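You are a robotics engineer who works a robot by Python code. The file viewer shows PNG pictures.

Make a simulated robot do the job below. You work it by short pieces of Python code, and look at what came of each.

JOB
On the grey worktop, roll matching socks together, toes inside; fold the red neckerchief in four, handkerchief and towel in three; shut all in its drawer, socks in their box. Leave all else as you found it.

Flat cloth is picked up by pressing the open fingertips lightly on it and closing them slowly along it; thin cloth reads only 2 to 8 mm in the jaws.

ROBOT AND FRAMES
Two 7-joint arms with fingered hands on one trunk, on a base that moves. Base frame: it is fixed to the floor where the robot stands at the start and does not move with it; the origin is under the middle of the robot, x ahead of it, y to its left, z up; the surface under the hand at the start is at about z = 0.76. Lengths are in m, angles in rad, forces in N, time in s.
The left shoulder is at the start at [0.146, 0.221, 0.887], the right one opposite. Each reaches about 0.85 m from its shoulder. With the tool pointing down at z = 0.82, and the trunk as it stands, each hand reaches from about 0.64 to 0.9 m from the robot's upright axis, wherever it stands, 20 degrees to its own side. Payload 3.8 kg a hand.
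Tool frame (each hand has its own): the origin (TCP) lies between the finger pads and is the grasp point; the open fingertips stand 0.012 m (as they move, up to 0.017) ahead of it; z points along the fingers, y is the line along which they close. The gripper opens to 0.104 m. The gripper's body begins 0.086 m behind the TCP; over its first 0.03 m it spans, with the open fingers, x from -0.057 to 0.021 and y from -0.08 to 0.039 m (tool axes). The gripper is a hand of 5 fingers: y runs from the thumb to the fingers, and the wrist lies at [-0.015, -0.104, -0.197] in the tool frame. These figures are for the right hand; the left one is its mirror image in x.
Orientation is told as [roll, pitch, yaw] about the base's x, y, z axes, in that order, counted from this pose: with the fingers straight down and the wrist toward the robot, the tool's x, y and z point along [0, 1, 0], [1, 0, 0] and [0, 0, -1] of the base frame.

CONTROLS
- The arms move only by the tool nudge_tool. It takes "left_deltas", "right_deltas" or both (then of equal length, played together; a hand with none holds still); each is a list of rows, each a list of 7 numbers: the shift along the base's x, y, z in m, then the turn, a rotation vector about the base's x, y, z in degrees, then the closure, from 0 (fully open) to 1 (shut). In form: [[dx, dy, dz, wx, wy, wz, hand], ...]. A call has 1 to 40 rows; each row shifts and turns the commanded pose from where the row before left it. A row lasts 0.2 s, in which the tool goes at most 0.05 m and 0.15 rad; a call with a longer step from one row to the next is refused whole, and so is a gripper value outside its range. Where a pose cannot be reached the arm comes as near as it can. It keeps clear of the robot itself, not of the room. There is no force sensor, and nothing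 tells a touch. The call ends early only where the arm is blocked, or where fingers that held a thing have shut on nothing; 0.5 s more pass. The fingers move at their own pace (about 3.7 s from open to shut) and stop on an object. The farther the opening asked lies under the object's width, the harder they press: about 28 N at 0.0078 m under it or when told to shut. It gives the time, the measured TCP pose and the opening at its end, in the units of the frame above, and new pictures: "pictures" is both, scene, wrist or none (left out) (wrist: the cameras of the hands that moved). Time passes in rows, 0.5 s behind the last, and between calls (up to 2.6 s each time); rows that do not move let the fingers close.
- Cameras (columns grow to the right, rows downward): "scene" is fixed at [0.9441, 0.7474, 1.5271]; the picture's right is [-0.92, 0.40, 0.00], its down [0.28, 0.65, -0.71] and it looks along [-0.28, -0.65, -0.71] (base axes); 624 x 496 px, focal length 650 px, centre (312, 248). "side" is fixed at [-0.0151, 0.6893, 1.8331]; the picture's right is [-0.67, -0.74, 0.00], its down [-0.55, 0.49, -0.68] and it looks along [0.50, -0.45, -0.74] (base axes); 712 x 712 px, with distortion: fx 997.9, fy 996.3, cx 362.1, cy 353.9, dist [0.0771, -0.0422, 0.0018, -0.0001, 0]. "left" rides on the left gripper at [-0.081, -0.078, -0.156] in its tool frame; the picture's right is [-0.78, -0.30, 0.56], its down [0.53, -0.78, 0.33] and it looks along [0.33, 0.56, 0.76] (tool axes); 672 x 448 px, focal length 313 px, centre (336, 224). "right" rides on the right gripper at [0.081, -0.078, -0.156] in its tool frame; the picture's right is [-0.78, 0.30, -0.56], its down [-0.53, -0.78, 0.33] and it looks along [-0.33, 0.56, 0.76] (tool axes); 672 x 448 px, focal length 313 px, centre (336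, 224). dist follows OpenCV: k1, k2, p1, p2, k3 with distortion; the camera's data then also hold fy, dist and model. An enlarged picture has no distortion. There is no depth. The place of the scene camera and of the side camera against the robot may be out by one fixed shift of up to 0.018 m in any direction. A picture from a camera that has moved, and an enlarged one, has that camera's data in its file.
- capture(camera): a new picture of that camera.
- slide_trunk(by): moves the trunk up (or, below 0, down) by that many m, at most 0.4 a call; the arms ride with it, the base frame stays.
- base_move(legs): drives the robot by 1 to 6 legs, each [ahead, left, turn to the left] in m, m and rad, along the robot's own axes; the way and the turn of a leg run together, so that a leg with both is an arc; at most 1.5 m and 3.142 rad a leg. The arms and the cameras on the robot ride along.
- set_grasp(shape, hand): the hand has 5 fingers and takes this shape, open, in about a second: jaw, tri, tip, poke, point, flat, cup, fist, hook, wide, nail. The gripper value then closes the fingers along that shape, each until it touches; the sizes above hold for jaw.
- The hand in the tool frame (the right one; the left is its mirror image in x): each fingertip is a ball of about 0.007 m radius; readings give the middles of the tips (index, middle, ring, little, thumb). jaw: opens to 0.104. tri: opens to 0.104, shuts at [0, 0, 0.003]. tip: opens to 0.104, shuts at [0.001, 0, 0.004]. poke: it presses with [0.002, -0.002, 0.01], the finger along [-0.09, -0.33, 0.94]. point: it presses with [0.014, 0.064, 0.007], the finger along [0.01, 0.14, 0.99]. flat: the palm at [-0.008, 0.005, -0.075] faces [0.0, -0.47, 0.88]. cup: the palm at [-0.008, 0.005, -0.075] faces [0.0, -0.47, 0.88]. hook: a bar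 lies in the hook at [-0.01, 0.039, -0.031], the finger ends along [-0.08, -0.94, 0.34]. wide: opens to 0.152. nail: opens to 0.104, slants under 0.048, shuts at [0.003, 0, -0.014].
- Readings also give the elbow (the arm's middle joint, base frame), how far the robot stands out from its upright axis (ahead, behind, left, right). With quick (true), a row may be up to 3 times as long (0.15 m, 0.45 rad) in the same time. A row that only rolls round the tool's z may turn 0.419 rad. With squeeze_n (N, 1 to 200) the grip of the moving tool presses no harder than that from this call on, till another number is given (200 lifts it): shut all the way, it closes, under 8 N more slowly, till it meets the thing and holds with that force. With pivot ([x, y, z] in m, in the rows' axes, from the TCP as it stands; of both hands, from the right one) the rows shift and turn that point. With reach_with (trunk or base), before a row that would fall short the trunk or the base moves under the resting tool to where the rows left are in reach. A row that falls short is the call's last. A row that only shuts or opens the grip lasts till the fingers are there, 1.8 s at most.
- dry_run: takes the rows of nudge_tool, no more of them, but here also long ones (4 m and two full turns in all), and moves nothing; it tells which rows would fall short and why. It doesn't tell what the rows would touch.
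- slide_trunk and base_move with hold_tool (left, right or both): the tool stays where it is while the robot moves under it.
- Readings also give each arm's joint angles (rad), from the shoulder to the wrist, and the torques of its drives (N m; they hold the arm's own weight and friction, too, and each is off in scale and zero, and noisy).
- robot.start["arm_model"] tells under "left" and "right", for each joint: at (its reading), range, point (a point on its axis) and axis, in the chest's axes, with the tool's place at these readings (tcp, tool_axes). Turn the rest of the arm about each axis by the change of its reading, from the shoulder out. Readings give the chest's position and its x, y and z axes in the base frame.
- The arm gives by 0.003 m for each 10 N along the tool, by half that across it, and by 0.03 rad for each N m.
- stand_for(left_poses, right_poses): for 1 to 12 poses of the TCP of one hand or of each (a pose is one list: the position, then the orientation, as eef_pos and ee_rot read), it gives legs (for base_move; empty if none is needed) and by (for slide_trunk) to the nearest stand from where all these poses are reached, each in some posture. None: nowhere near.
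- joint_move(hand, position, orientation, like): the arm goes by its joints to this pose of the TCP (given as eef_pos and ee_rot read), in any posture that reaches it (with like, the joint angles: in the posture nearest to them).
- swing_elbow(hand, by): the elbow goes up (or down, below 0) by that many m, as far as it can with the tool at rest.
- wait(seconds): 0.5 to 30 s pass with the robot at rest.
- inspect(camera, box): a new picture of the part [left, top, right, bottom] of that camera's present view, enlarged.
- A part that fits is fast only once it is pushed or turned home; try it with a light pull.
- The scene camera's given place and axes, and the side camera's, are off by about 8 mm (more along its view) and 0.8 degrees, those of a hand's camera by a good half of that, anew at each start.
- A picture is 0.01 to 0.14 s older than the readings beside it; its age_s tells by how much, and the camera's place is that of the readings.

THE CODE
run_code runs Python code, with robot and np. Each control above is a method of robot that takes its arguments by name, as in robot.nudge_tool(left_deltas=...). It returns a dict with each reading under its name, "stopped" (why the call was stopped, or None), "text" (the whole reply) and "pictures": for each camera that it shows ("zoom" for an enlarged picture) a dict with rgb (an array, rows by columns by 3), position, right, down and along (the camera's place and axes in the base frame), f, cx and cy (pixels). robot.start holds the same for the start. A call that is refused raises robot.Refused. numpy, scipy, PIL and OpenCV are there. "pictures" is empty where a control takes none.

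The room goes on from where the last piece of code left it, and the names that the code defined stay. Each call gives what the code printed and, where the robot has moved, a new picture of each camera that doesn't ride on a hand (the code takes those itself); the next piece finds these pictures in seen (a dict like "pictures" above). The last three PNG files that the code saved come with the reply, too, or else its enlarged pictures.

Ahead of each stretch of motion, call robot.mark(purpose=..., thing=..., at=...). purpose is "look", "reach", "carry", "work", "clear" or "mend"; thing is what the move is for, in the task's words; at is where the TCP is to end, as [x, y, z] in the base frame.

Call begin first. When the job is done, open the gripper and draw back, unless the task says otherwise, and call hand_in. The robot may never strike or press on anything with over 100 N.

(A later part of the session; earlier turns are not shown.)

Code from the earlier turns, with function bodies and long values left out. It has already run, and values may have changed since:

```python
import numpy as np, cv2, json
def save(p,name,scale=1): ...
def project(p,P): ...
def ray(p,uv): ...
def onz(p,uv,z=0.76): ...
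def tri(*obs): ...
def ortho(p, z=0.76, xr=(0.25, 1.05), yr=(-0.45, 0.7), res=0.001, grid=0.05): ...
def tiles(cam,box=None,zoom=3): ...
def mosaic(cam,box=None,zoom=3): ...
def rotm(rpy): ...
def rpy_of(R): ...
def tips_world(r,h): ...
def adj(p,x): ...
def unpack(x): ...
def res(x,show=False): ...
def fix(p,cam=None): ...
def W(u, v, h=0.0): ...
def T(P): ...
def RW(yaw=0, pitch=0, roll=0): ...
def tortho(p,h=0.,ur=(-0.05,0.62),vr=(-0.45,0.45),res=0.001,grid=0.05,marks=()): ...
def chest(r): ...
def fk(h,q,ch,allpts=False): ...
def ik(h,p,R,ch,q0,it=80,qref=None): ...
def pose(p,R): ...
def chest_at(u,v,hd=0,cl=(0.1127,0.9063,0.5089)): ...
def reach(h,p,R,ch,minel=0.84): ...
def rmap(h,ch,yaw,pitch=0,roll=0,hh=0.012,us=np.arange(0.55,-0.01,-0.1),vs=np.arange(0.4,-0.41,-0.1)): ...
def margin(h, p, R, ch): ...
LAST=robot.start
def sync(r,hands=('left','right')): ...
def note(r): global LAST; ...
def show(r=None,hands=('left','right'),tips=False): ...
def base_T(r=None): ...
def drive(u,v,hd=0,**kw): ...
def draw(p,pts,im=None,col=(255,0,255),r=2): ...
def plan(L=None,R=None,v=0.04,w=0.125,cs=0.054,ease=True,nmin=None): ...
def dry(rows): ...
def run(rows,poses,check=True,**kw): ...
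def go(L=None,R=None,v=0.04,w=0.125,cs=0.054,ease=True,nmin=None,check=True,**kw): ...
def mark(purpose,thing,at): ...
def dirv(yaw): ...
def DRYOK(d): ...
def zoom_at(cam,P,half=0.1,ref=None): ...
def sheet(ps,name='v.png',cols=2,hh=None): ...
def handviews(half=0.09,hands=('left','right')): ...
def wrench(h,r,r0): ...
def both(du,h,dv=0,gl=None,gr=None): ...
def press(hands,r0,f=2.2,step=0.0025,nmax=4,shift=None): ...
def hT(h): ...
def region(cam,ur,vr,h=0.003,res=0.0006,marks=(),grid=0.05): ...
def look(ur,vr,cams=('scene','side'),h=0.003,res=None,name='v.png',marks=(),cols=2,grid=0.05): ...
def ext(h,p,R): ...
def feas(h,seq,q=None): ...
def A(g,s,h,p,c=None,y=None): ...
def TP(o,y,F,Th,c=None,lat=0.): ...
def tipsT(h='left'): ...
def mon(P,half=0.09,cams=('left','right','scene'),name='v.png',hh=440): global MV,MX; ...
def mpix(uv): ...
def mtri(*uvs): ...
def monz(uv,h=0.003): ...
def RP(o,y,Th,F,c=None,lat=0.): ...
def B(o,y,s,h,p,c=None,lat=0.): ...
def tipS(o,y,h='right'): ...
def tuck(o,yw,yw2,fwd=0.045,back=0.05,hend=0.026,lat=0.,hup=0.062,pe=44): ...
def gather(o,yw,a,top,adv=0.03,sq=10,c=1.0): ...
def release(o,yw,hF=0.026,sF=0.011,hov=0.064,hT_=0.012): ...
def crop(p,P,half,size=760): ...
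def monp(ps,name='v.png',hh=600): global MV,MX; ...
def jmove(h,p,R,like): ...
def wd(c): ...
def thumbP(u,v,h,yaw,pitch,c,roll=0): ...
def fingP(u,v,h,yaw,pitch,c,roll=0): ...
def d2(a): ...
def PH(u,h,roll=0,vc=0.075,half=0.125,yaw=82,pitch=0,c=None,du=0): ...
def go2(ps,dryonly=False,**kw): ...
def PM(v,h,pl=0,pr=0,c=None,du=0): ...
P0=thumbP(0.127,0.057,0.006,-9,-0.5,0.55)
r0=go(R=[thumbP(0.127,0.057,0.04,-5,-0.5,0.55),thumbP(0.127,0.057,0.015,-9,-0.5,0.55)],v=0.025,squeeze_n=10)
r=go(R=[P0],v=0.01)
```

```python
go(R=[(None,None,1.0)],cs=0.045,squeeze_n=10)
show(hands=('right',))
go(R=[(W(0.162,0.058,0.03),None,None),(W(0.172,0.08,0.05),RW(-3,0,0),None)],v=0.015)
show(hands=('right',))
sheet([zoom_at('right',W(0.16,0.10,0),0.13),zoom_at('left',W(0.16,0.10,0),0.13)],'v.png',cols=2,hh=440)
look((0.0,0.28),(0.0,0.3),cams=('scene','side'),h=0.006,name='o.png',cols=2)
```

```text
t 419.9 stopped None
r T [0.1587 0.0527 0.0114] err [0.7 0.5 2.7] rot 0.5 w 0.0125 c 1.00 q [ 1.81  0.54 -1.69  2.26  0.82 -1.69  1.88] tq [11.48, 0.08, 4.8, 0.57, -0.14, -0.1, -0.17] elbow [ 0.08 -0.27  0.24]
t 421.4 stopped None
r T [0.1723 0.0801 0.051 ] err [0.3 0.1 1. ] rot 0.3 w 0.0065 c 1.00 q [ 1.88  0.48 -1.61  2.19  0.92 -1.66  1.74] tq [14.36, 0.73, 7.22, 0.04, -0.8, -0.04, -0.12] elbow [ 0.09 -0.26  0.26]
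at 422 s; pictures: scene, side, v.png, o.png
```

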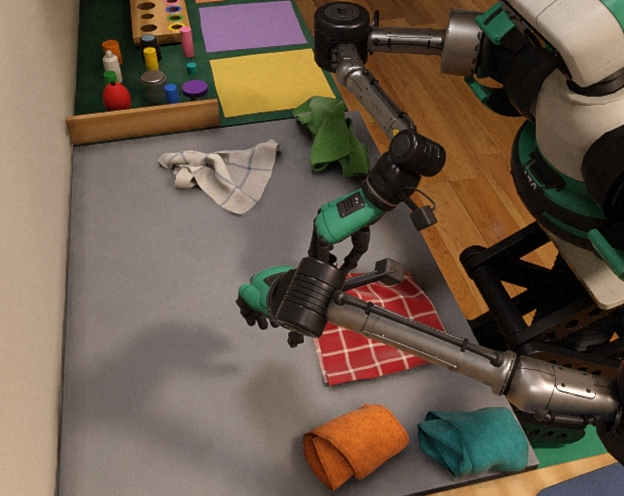

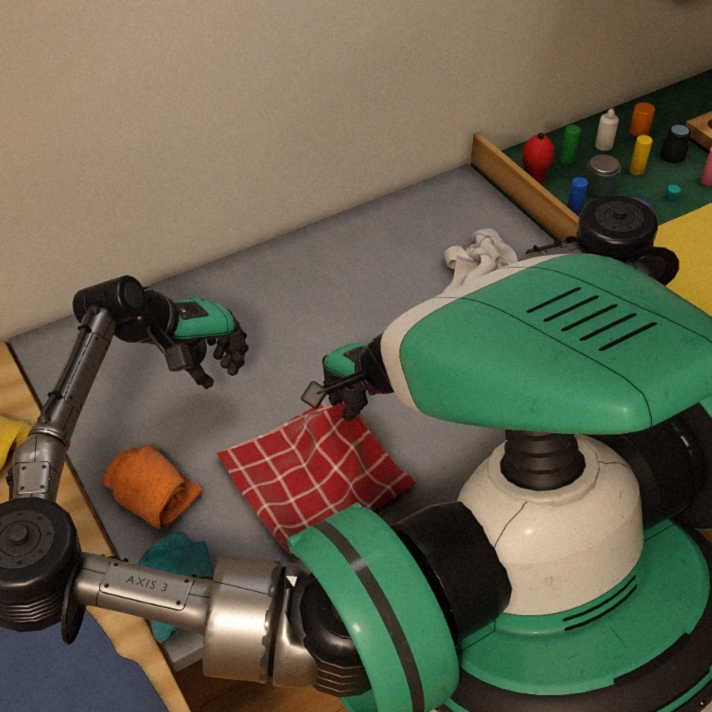

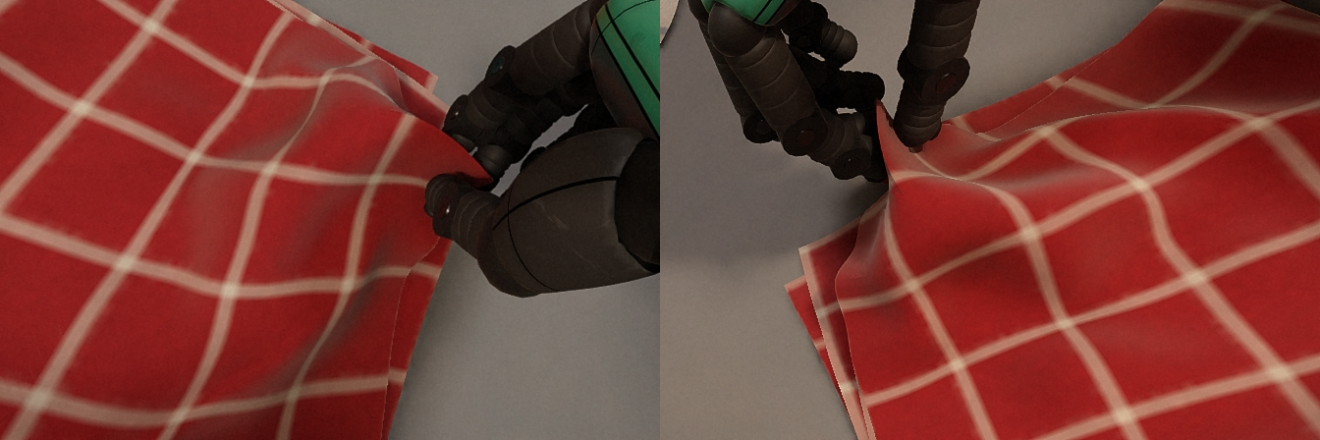

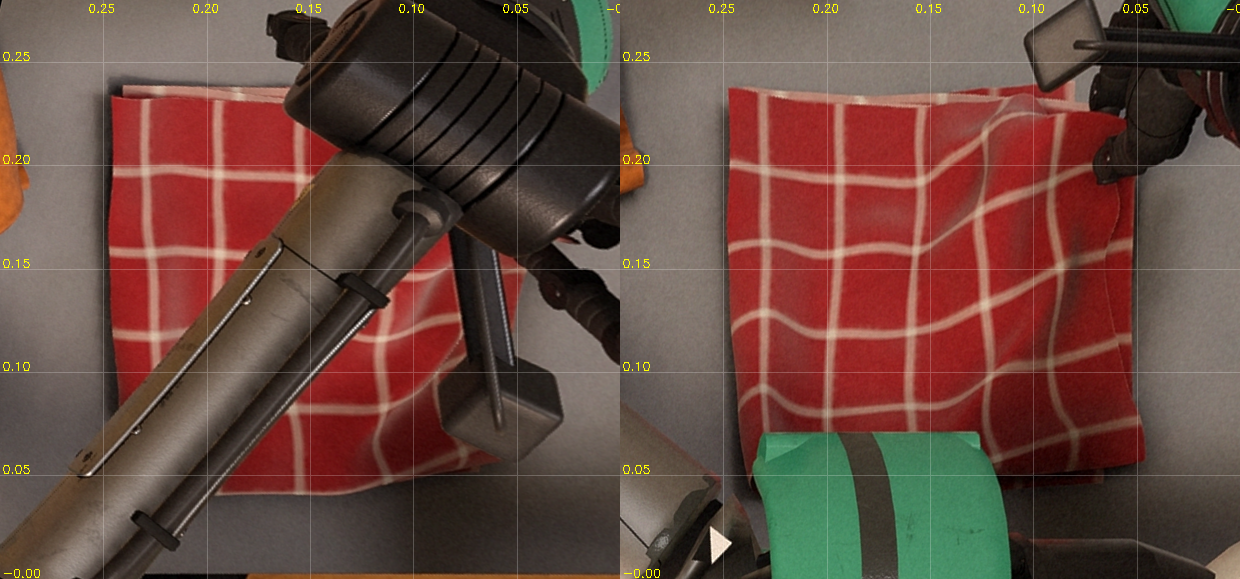

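```python
r0=LAST
r=go(R=[thumbP(0.158,0.073,0.025,-2,0,1.0),thumbP(0.156,0.069,0.0115,-2,0,1.0)],v=0.015)
r=go(R=[thumbP(0.155,0.069,0.0085,-2,-2,0.88)],v=0.01,cs=0.04)
print(wrench('right',r,r0).round(1)); show(hands=('right',)); print(tipsT('right').round(4))
sheet([zoom_at('right',W(0.17,0.08,0),0.10),zoom_at('left',W(0.17,0.08,0),0.10)],'v.png',cols=2,hh=440)
```

```text
[1.1 0.1 2.6]
t 424.1 stopped None
r T [0.1691 0.0683 0.0129] err [-0.3 -0.2  1.9] rot 0.4 w 0.0137 c 0.88 q [ 1.81  0.53 -1.67  2.21  0.84 -1.6   1.74] tq [12.75, 0.79, 5.86, 0.86, -0.58, -0.05, -0.09] elbow [ 0.08 -0.27  0.24]
[[0.1821 0.0737 0.0085]
 [0.1826 0.0565 0.009 ]
 [0.1817 0.0406 0.013 ]
 [0.1837 0.0245 0.024 ]
 [0.1534 0.0688 0.0104]]
at 424 s; pictures: scene, side, v.png
```

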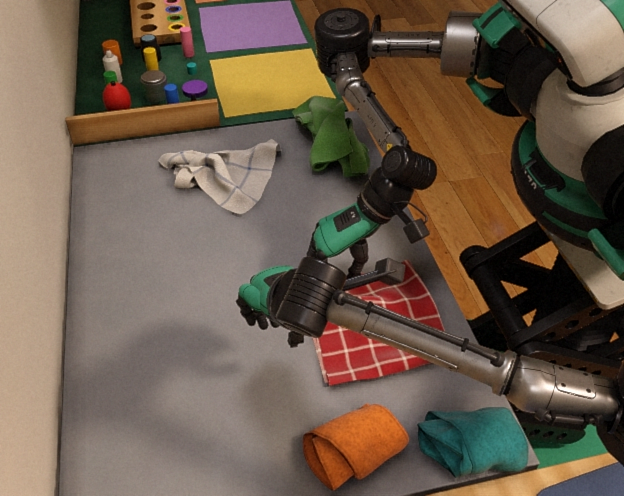

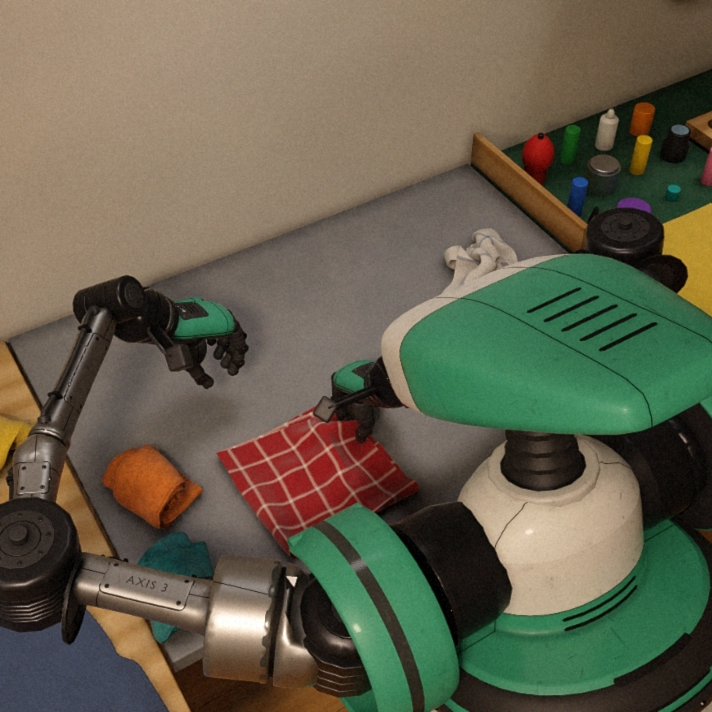

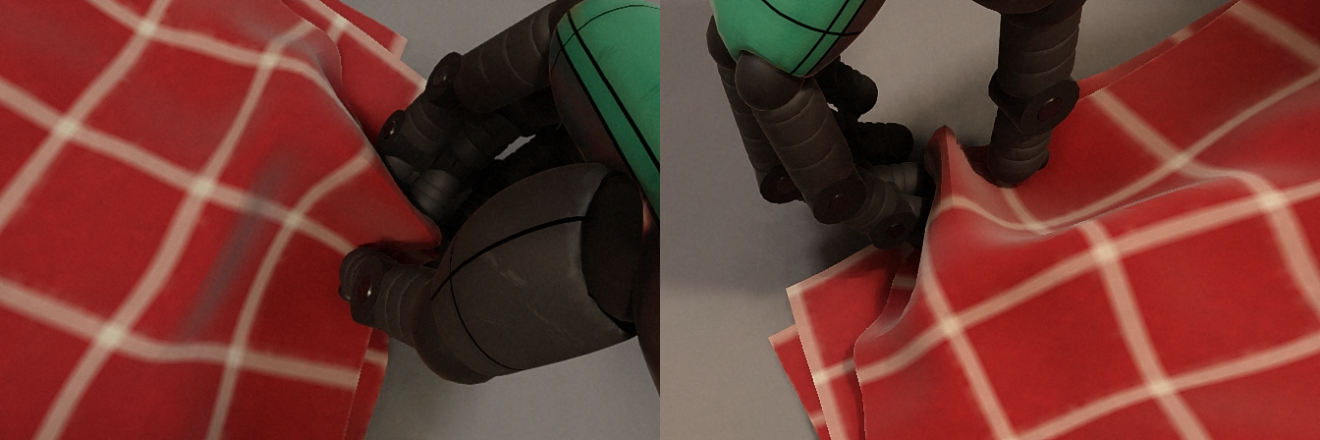

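```python
r=go(R=[thumbP(0.155,0.069,0.0088,-2,-1,0.66)],v=0.01,cs=0.04)
print(wrench('right',r,r0).round(1)); show(hands=('right',)); print(tipsT('right').round(4))
sheet([zoom_at('right',W(0.18,0.08,0),0.09),zoom_at('left',W(0.18,0.08,0),0.09)],'v.png',cols=2,hh=440)
```

```text
[ 0.3 -0.3  1.6]
t 426.4 stopped None
r T [0.1807 0.0679 0.0125] err [-0.  -0.2  1.1] rot 0.2 w 0.0334 c 0.66 q [ 1.81  0.53 -1.67  2.18  0.83 -1.58  1.71] tq [13.19, 0.42, 6.56, 0.45, -0.8, -0.05, -0.1] elbow [ 0.08 -0.27  0.24]
[[0.2036 0.0735 0.0085]
 [0.2013 0.0565 0.009 ]
 [0.2005 0.0393 0.0123]
 [0.2026 0.0254 0.0238]
 [0.163  0.0692 0.0116]]
at 427 s; pictures: scene, side, v.png
```

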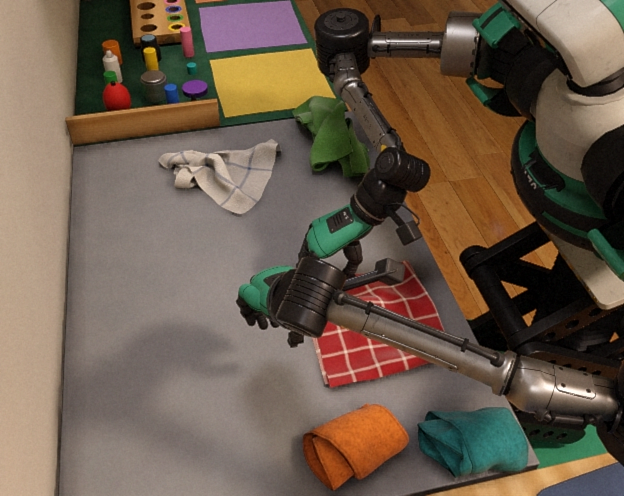

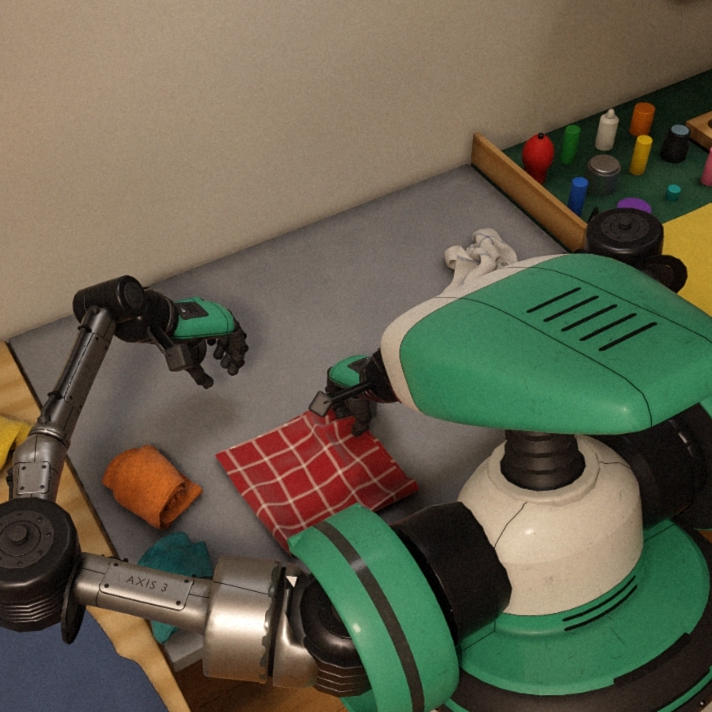

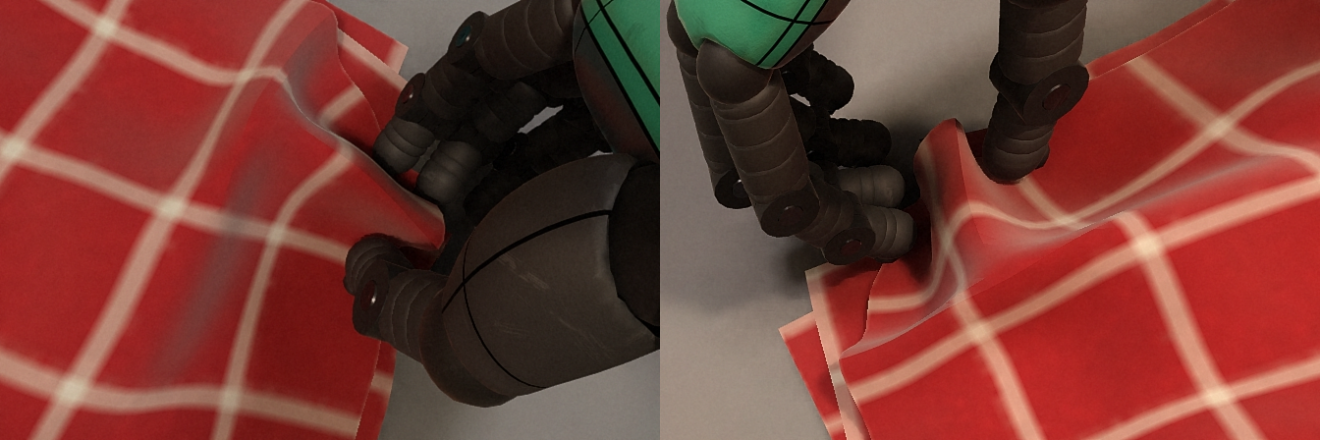

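```python
r=go(R=[fingP(0.227,0.068,0.0075,-2,-3,0.46)],v=0.01,cs=0.04)
print(wrench('right',r,r0).round(1)); show(hands=('right',)); print(tipsT('right').round(4))
sheet([zoom_at('right',W(0.18,0.08,0),0.10),zoom_at('left',W(0.18,0.08,0),0.10)],'v.png',cols=2,hh=440)
```

```text
[ 0.6 -0.3 -0.4]
t 428.4 stopped None
r T [0.1929 0.0696 0.0148] err [0.8 0.3 1.5] rot 0.2 w 0.0547 c 0.46 q [ 1.83  0.52 -1.66  2.12  0.88 -1.55  1.67] tq [14.61, -0.15, 7.22, 0.27, -0.77, -0.02, -0.13] elbow [ 0.08 -0.27  0.25]
[[0.2279 0.0741 0.0088]
 [0.2275 0.057  0.0091]
 [0.2275 0.0396 0.0134]
 [0.2299 0.0247 0.025 ]
 [0.1568 0.0713 0.0139]]
at 428 s; pictures: scene, side, v.png
```

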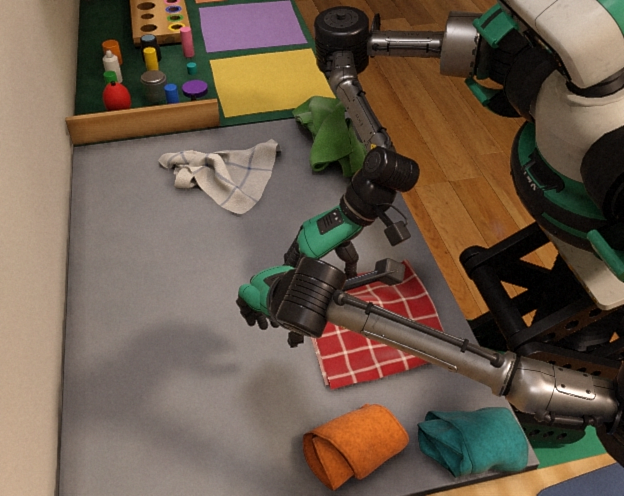

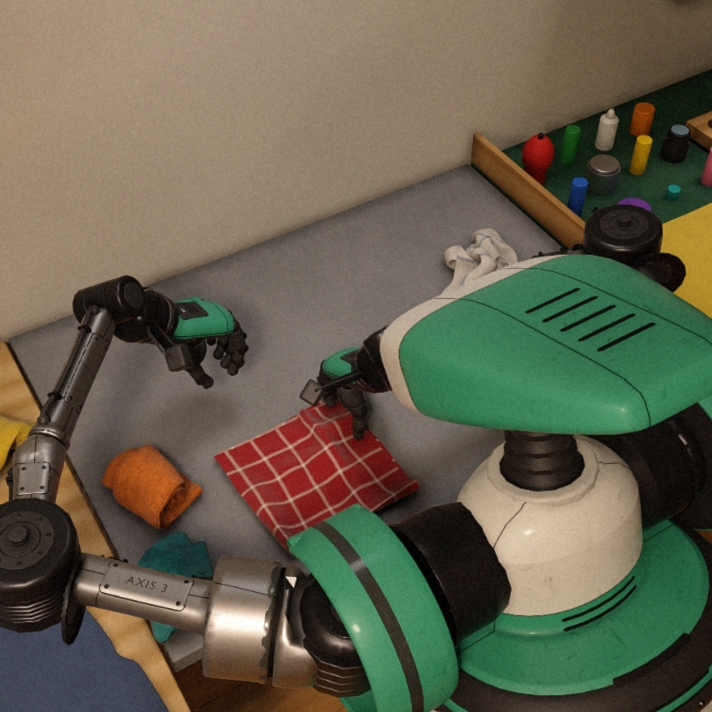

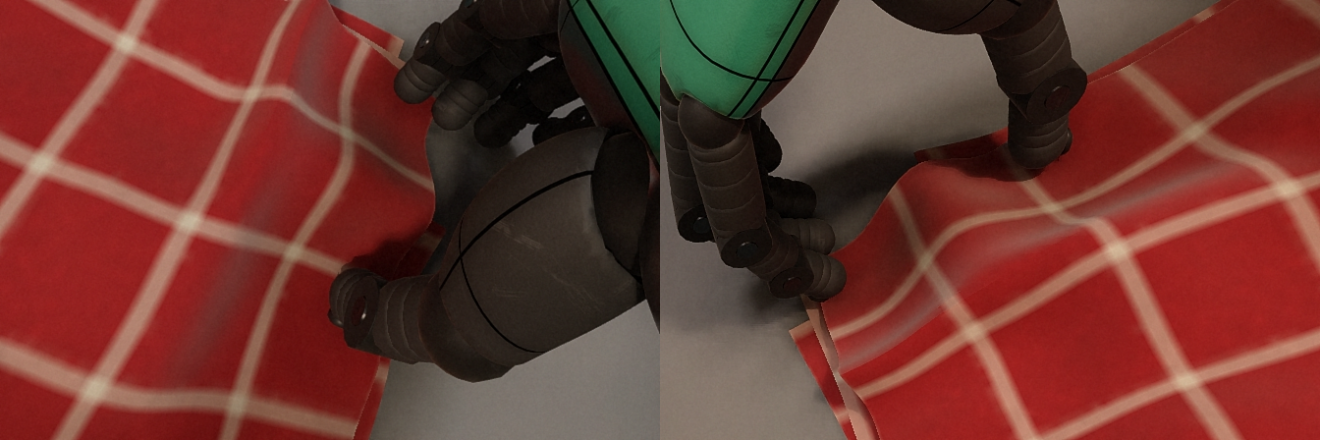

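```python
mark('clear','red neckerchief',W(0.22,-0.05,0.06))
go(R=[(W(0.194,0.066,0.035),None,None),(W(0.225,-0.05,0.05),RW(25,0,0),None)],v=0.03)
sheet([zoom_at('right',W(0.17,0.07,0),0.10),zoom_at('left',W(0.18,0.08,0),0.10),zoom_at('side',W(0.18,0.08,0),0.10)],'v.png',cols=3,hh=440)
look((0.0,0.28),(0.0,0.3),cams=('right','side'),h=0.006,name='o.png',cols=2)
```

```text
at 431 s; pictures: scene, side, v.png, o.png
```

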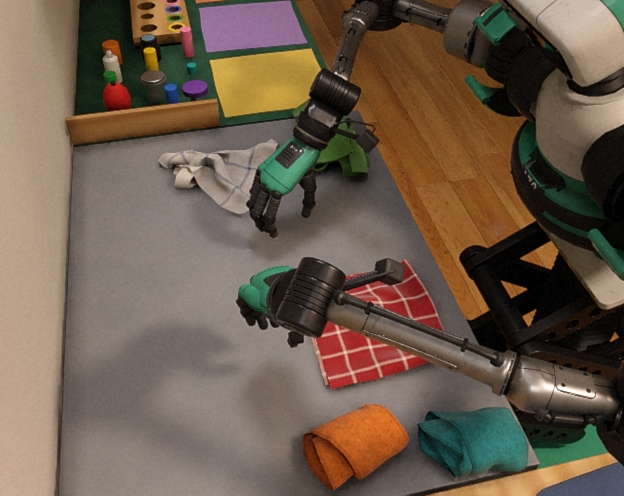

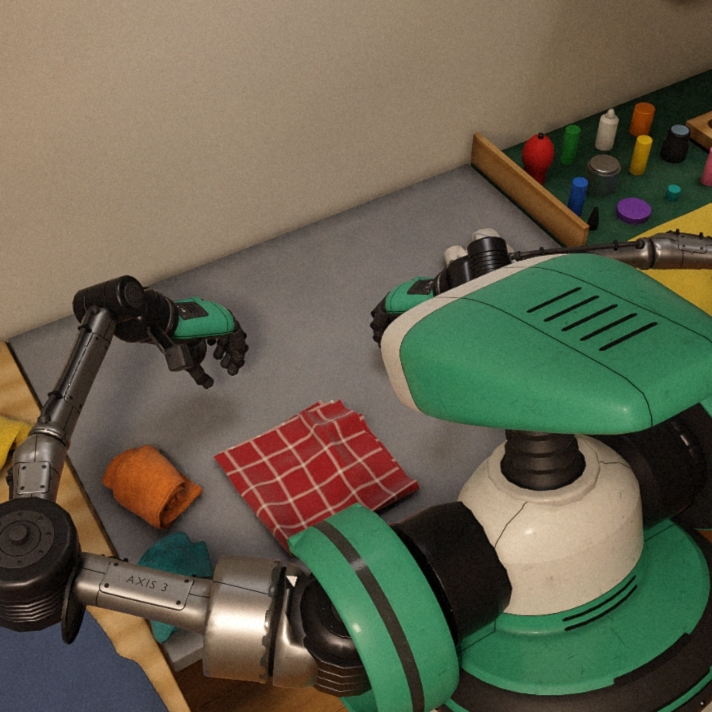

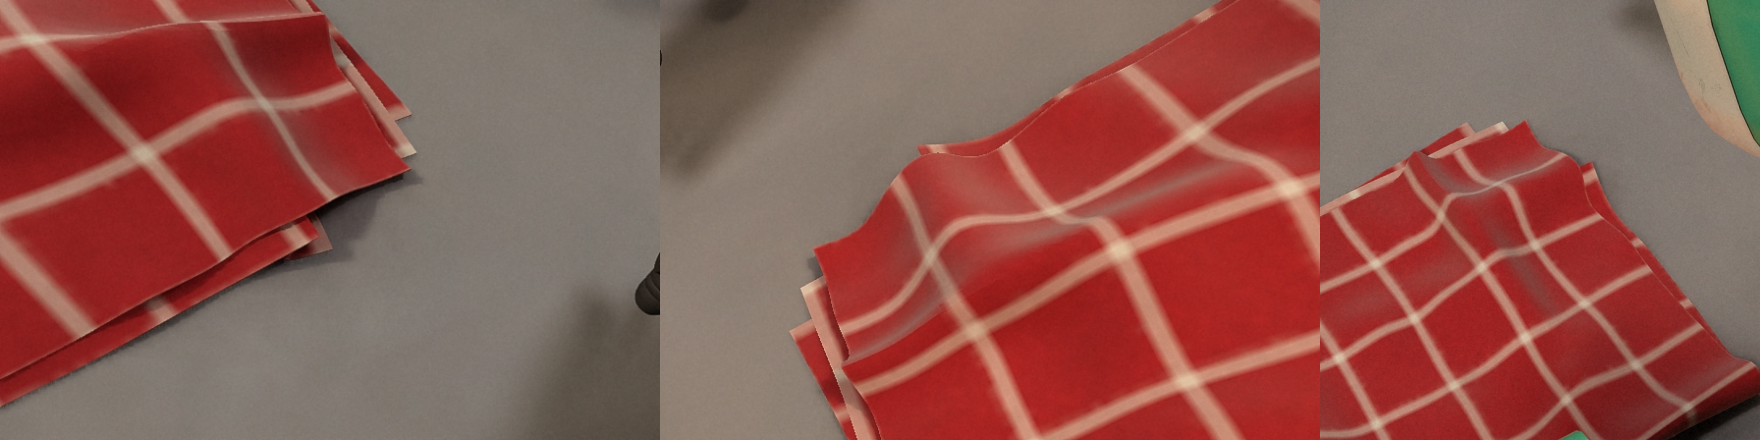

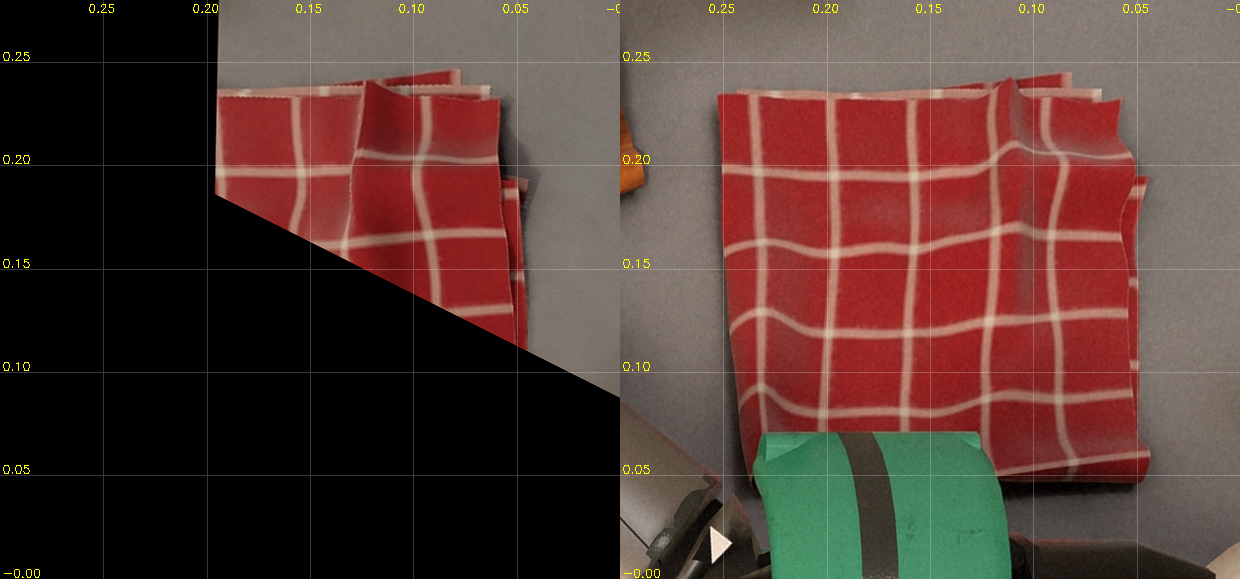

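```python
show()
sheet([zoom_at('scene',W(0.31,-0.26,0),0.17),zoom_at('left',W(0.31,-0.26,0),0.2),zoom_at('side',W(0.31,-0.26,0),0.17)],'v.png',cols=3,hh=480)
look((0.0,0.5),(-0.47,-0.05),cams=('scene','left'),h=0.006,name='o.png',cols=2)
```

```text
t 430.6 stopped None
l T [0.2852 0.2099 0.1016] err [ 0.2 -0.1  1.6] rot 0.3 w 0.0224 c 0.80 q [ 2.02  0.93 -1.66  1.62  2.14 -1.09 -0.83] tq [16.29, -1.53, 9.07, -1.6, 0.27, 0.43, 0.04] elbow [0.01 0.51 0.29]
r T [ 0.2251 -0.0501  0.0507] err [ 0.1 -0.1  0.7] rot 0.1 w 0.0547 c 0.46 q [ 1.86  1.08 -1.59  2.23  1.08 -1.08  0.83] tq [11.82, -0.02, 7.03, -0.23, -0.67, 0.57, -0.13] elbow [-0.03 -0.39  0.26]
at 431 s; pictures: v.png, o.png
```

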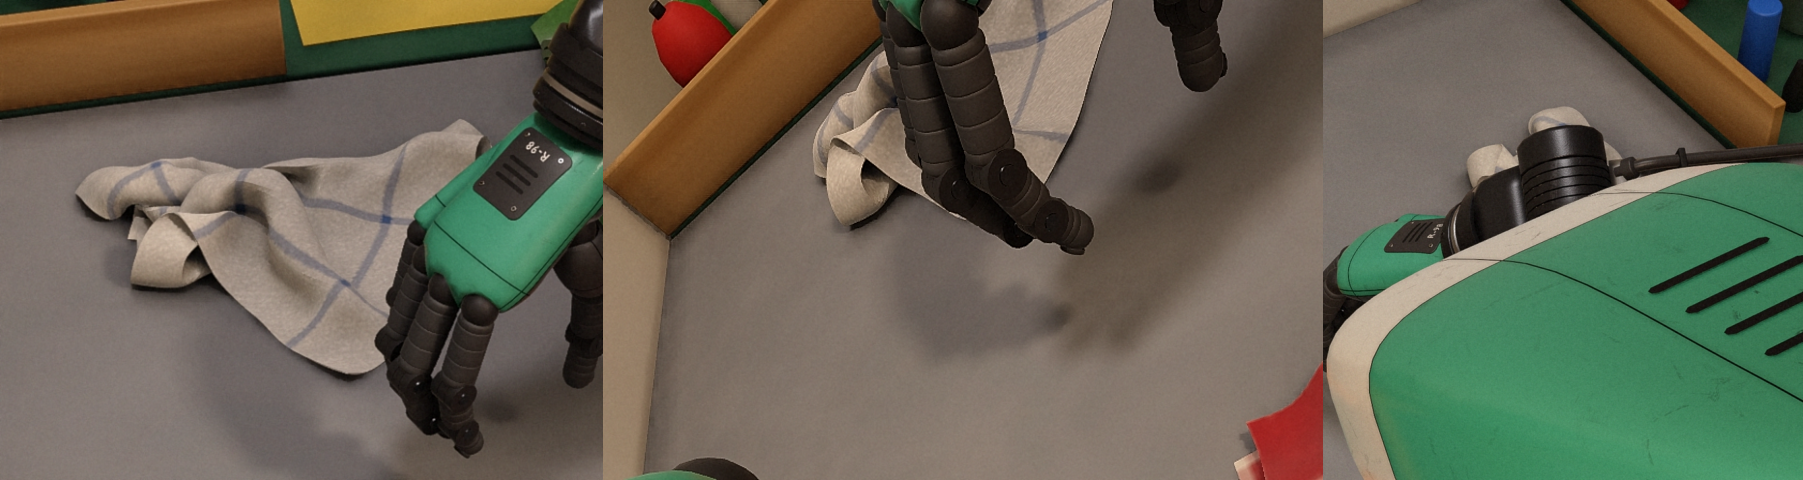

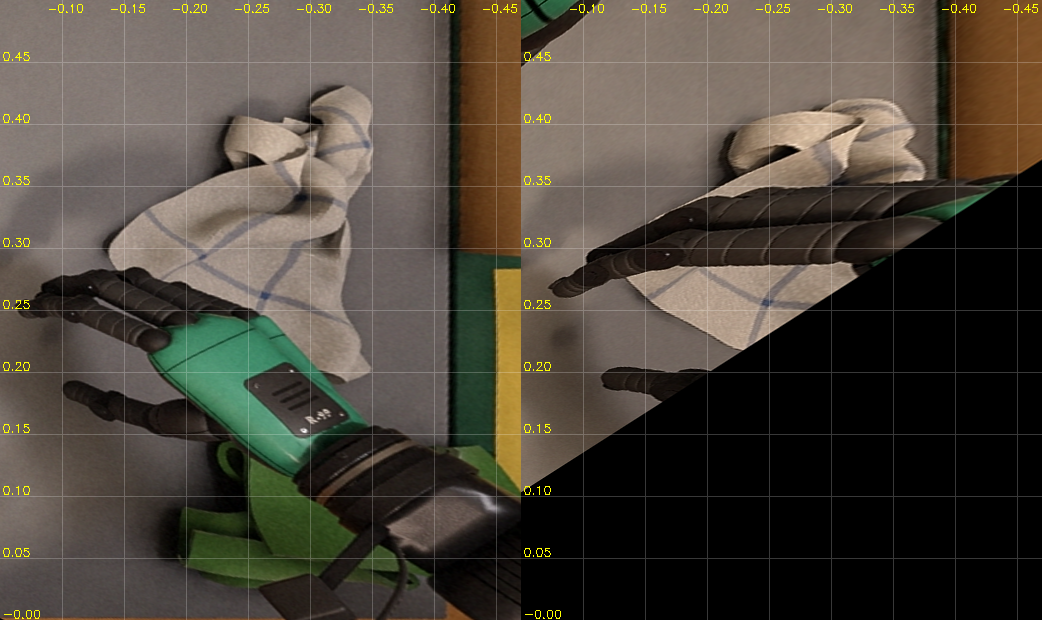

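```python
print(np.round(robot.start['arm_model']['left']['range'],2).tolist())
mark('reach','handkerchief corners',W(0.21,-0.28,0.09))
go(L=[(W(0.30,0.13,0.10),RW(-105,0,0),0.5)],R=[(W(0.235,-0.05,0.095),RW(80,0,0),0.5)],v=0.035,w=0.14)
drive(-0.285,-0.07,-10)
show()
sheet([zoom_at('left',W(0.29,-0.2,0),0.14),zoom_at('right',W(0.23,-0.28,0),0.14),zoom_at('scene',W(0.29,-0.25,0),0.17)],'v.png',cols=3,hh=440)
look((0.13,0.46),(-0.40,-0.08),cams=('left','right','scene','side'),h=0.004,name='o.png',cols=2)
```

```text
[[-1.15, 2.97], [-0.4, 2.57], [-2.57, 2.57], [0.03, 2.51], [-2.86, 2.86], [-2.01, 2.01], [-3.0, 3.0]]
leg [ 0.011 -0.14  -0.172] base (array([-0.2859, -0.0677]), np.float64(-9.803522829578812)) None
t 434.6 stopped None
l T [ 0.3002 -0.11    0.1015] err [0. 0. 0.] rot 0.0 w 0.0505 c 0.50 q [ 1.98  0.55 -1.61  1.27  2.24 -1.33 -1.18] tq [19.09, -0.24, 8.39, -1.29, 0.44, 0.19, 0.09] elbow [0.13 0.21 0.29]
r T [ 0.2055 -0.2763  0.0956] err [0. 0. 0.] rot 0.0 w 0.0532 c 0.50 q [ 1.85  1.   -1.45  1.85  1.94 -1.13 -0.62] tq [14.13, 0.42, 7.69, -0.27, 0.32, 0.57, -0.06] elbow [-0.09 -0.56  0.26]
at 435 s; pictures: scene, side, v.png, o.png
```

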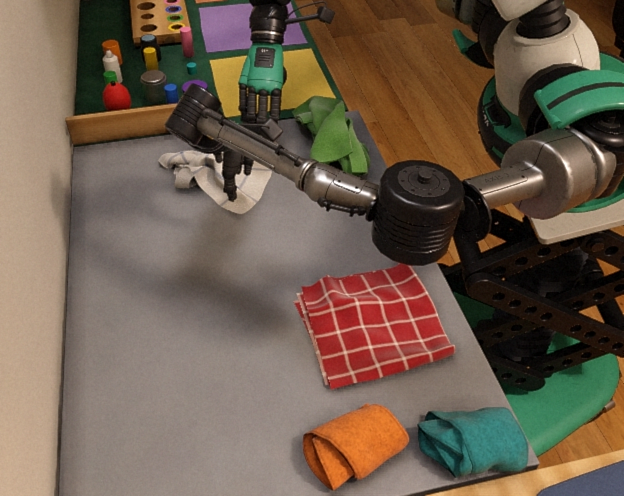

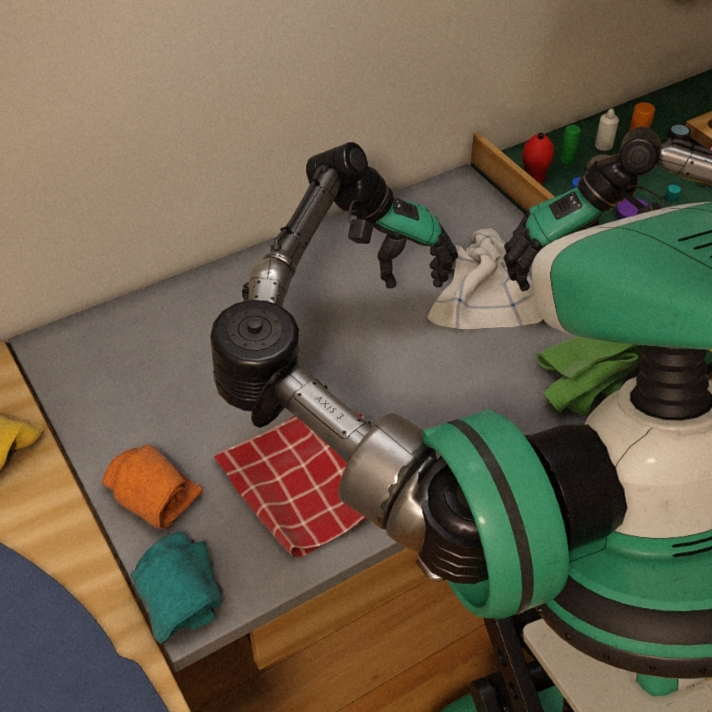

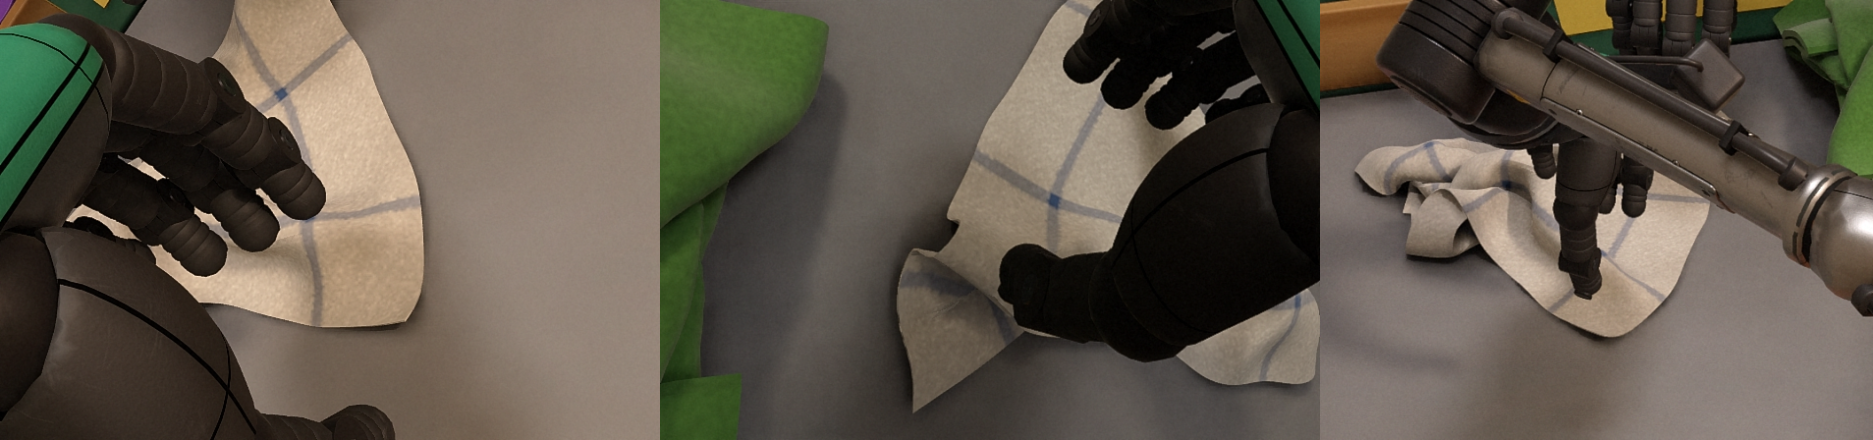

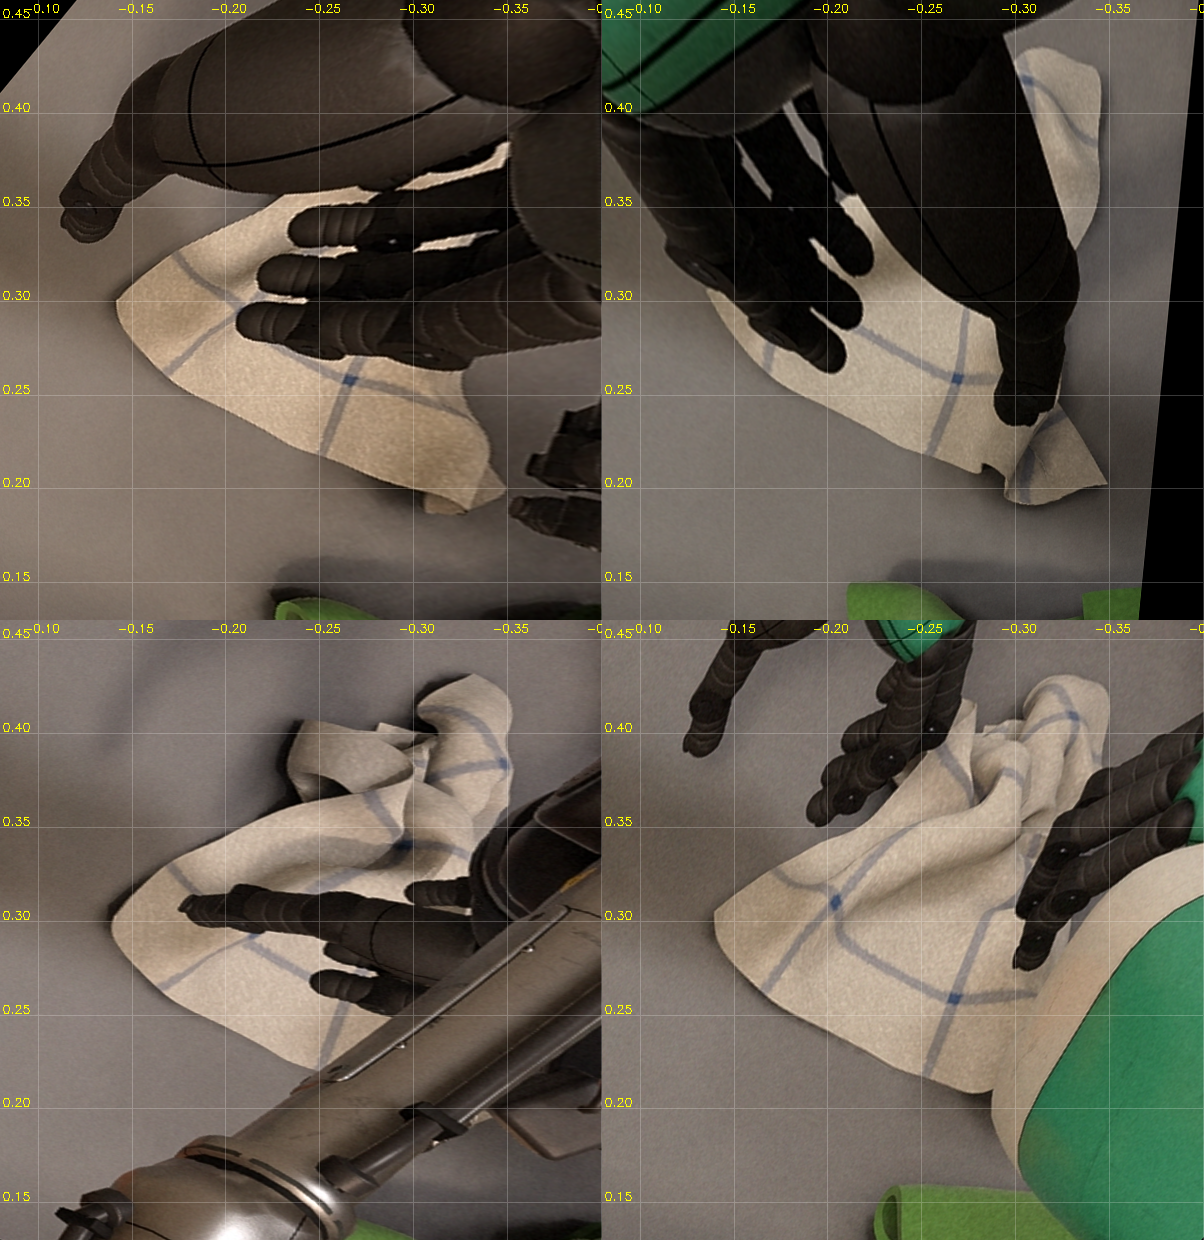

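```python
tl=(0.2995,-0.156); tr=(0.208,-0.330)
mark('reach','handkerchief corners',thumbP(*tl,0.005,-95,0,0.55)[0])
r0=go(L=[thumbP(*tl,0.045,-97,0,0.55),thumbP(*tl,0.014,-95,0,0.55)],R=[thumbP(tr[0],tr[1]-0.004,0.045,50,20,0.55),thumbP(*tr,0.014,45,22,0.55)],v=0.025,squeeze_n=14)
r=go(L=[thumbP(*tl,0.005,-95,0,0.55)],R=[thumbP(*tr,0.005,45,22,0.55)],v=0.01)
print(wrench('left',r,r0).round(1),wrench('right',r,r0).round(1)); show(); print(tipsT('left').round(4)); print(tipsT('right').round(4))
sheet(handviews(0.09),'v.png',cols=2,hh=420)
```

```text
[-0.1  1.2  4.7] [-1.2 -0.5  4.1]
t 437.5 stopped None
l T [ 0.2964 -0.188   0.0107] err [-0.5 -0.6  2.7] rot 0.2 w 0.0471 c 0.55 q [ 1.89  0.44 -1.74  1.33  2.07 -0.91 -0.79] tq [17.16, -0.85, 6.98, -1.68, 0.04, 0.22, 0.02] elbow [0.14 0.18 0.26]
r T [ 0.2274 -0.3096  0.0226] err [-0.3  0.7  3.1] rot 0.4 w 0.0471 c 0.55 q [ 1.54  1.28 -1.48  2.    1.88 -0.43 -0.58] tq [9.48, 2.4, 6.23, 0.66, 0.08, 0.45, -0.2] elbow [-0.17 -0.59  0.23]
[[ 0.2881 -0.2185  0.0067]
 [ 0.3048 -0.2199  0.0062]
 [ 0.3218 -0.2224  0.0107]
 [ 0.3362 -0.2249  0.0232]
 [ 0.2991 -0.1569  0.0079]]
[[ 0.2428 -0.2844  0.0301]
 [ 0.2558 -0.2952  0.0307]
 [ 0.2667 -0.3079  0.0346]
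 [ 0.2769 -0.3207  0.046 ]
 [ 0.2074 -0.3291  0.0075]]
at 438 s; pictures: scene, side, v.png
```

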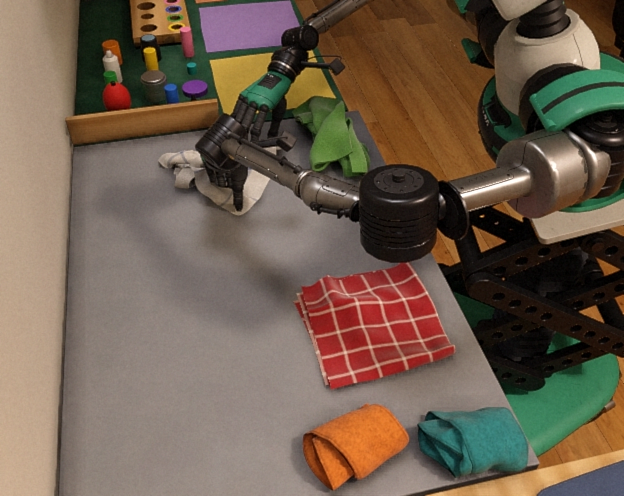

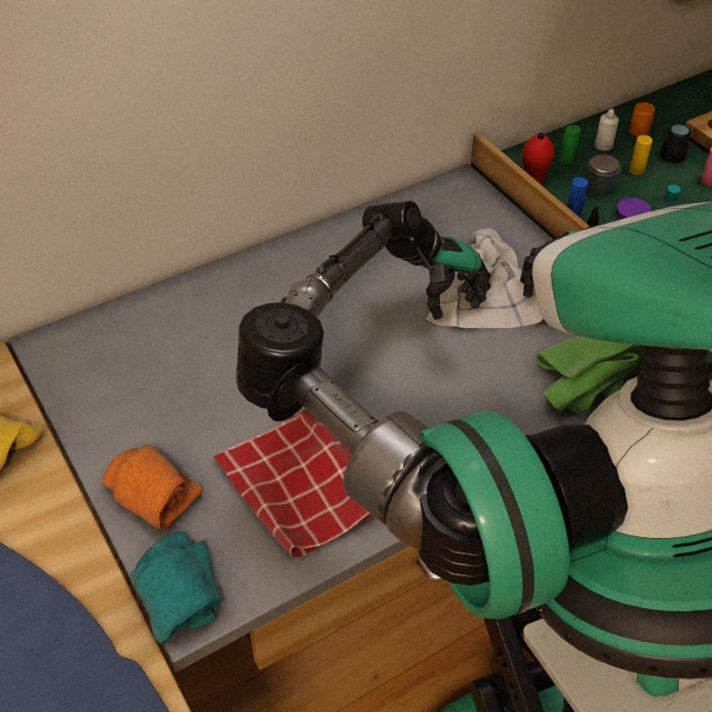

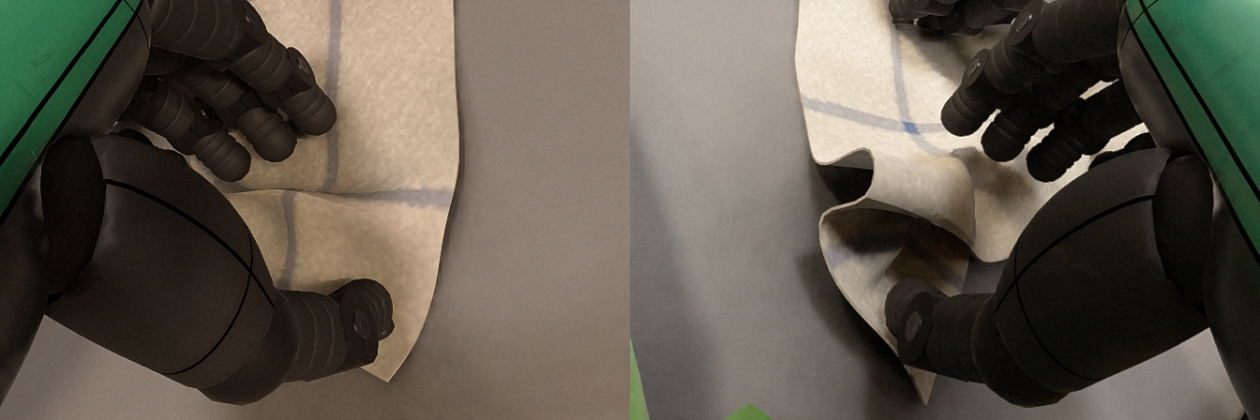

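```python
go(L=[thumbP(0.298,-0.172,0.005,-95,0,1.0)],cs=0.045,squeeze_n=14)
show(hands=('left',))
mark('work','handkerchief: straighten its hem',W(0.268,-0.118,0.025))
r=go(L=[(W(0.294,-0.17,0.022),RW(-88,0,0),None),(W(0.268,-0.118,0.025),RW(-52,0,0),None)],v=0.02,w=0.1)
show()
sheet(handviews(0.12)+[zoom_at('scene',W(0.3,-0.23,0),0.17)],'v.png',cols=3,hh=420)
```

```text
t 441.0 stopped None
l T [ 0.2969 -0.1802  0.0098] err [-0.4 -0.1  1.8] rot 0.2 w 0.0087 c 1.00 q [ 1.88  0.46 -1.74  1.34  2.07 -0.91 -0.8 ] tq [17.23, -0.06, 6.79, -1.42, 0.07, -0.04, 0.07] elbow [0.14 0.19 0.26]
t 443.1 stopped None
l T [ 0.2677 -0.1188  0.0253] err [-0.4 -0.7  0.3] rot 0.3 w 0.0053 c 1.00 q [ 2.27  0.7  -2.13  1.93  1.38 -0.62  0.63] tq [16.48, -1.43, 8.08, -2.47, -0.27, 0.32, 0.1] elbow [0.1  0.26 0.34]
r T [ 0.2278 -0.3094  0.0228] err [0.2 0.8 3.3] rot 0.3 w 0.0475 c 0.55 q [ 1.54  1.28 -1.47  2.    1.88 -0.44 -0.57] tq [9.81, 3.81, 5.68, 0.8, -0.2, 0.15, -0.13] elbow [-0.17 -0.59  0.22]
at 443 s; pictures: scene, side, v.png
```

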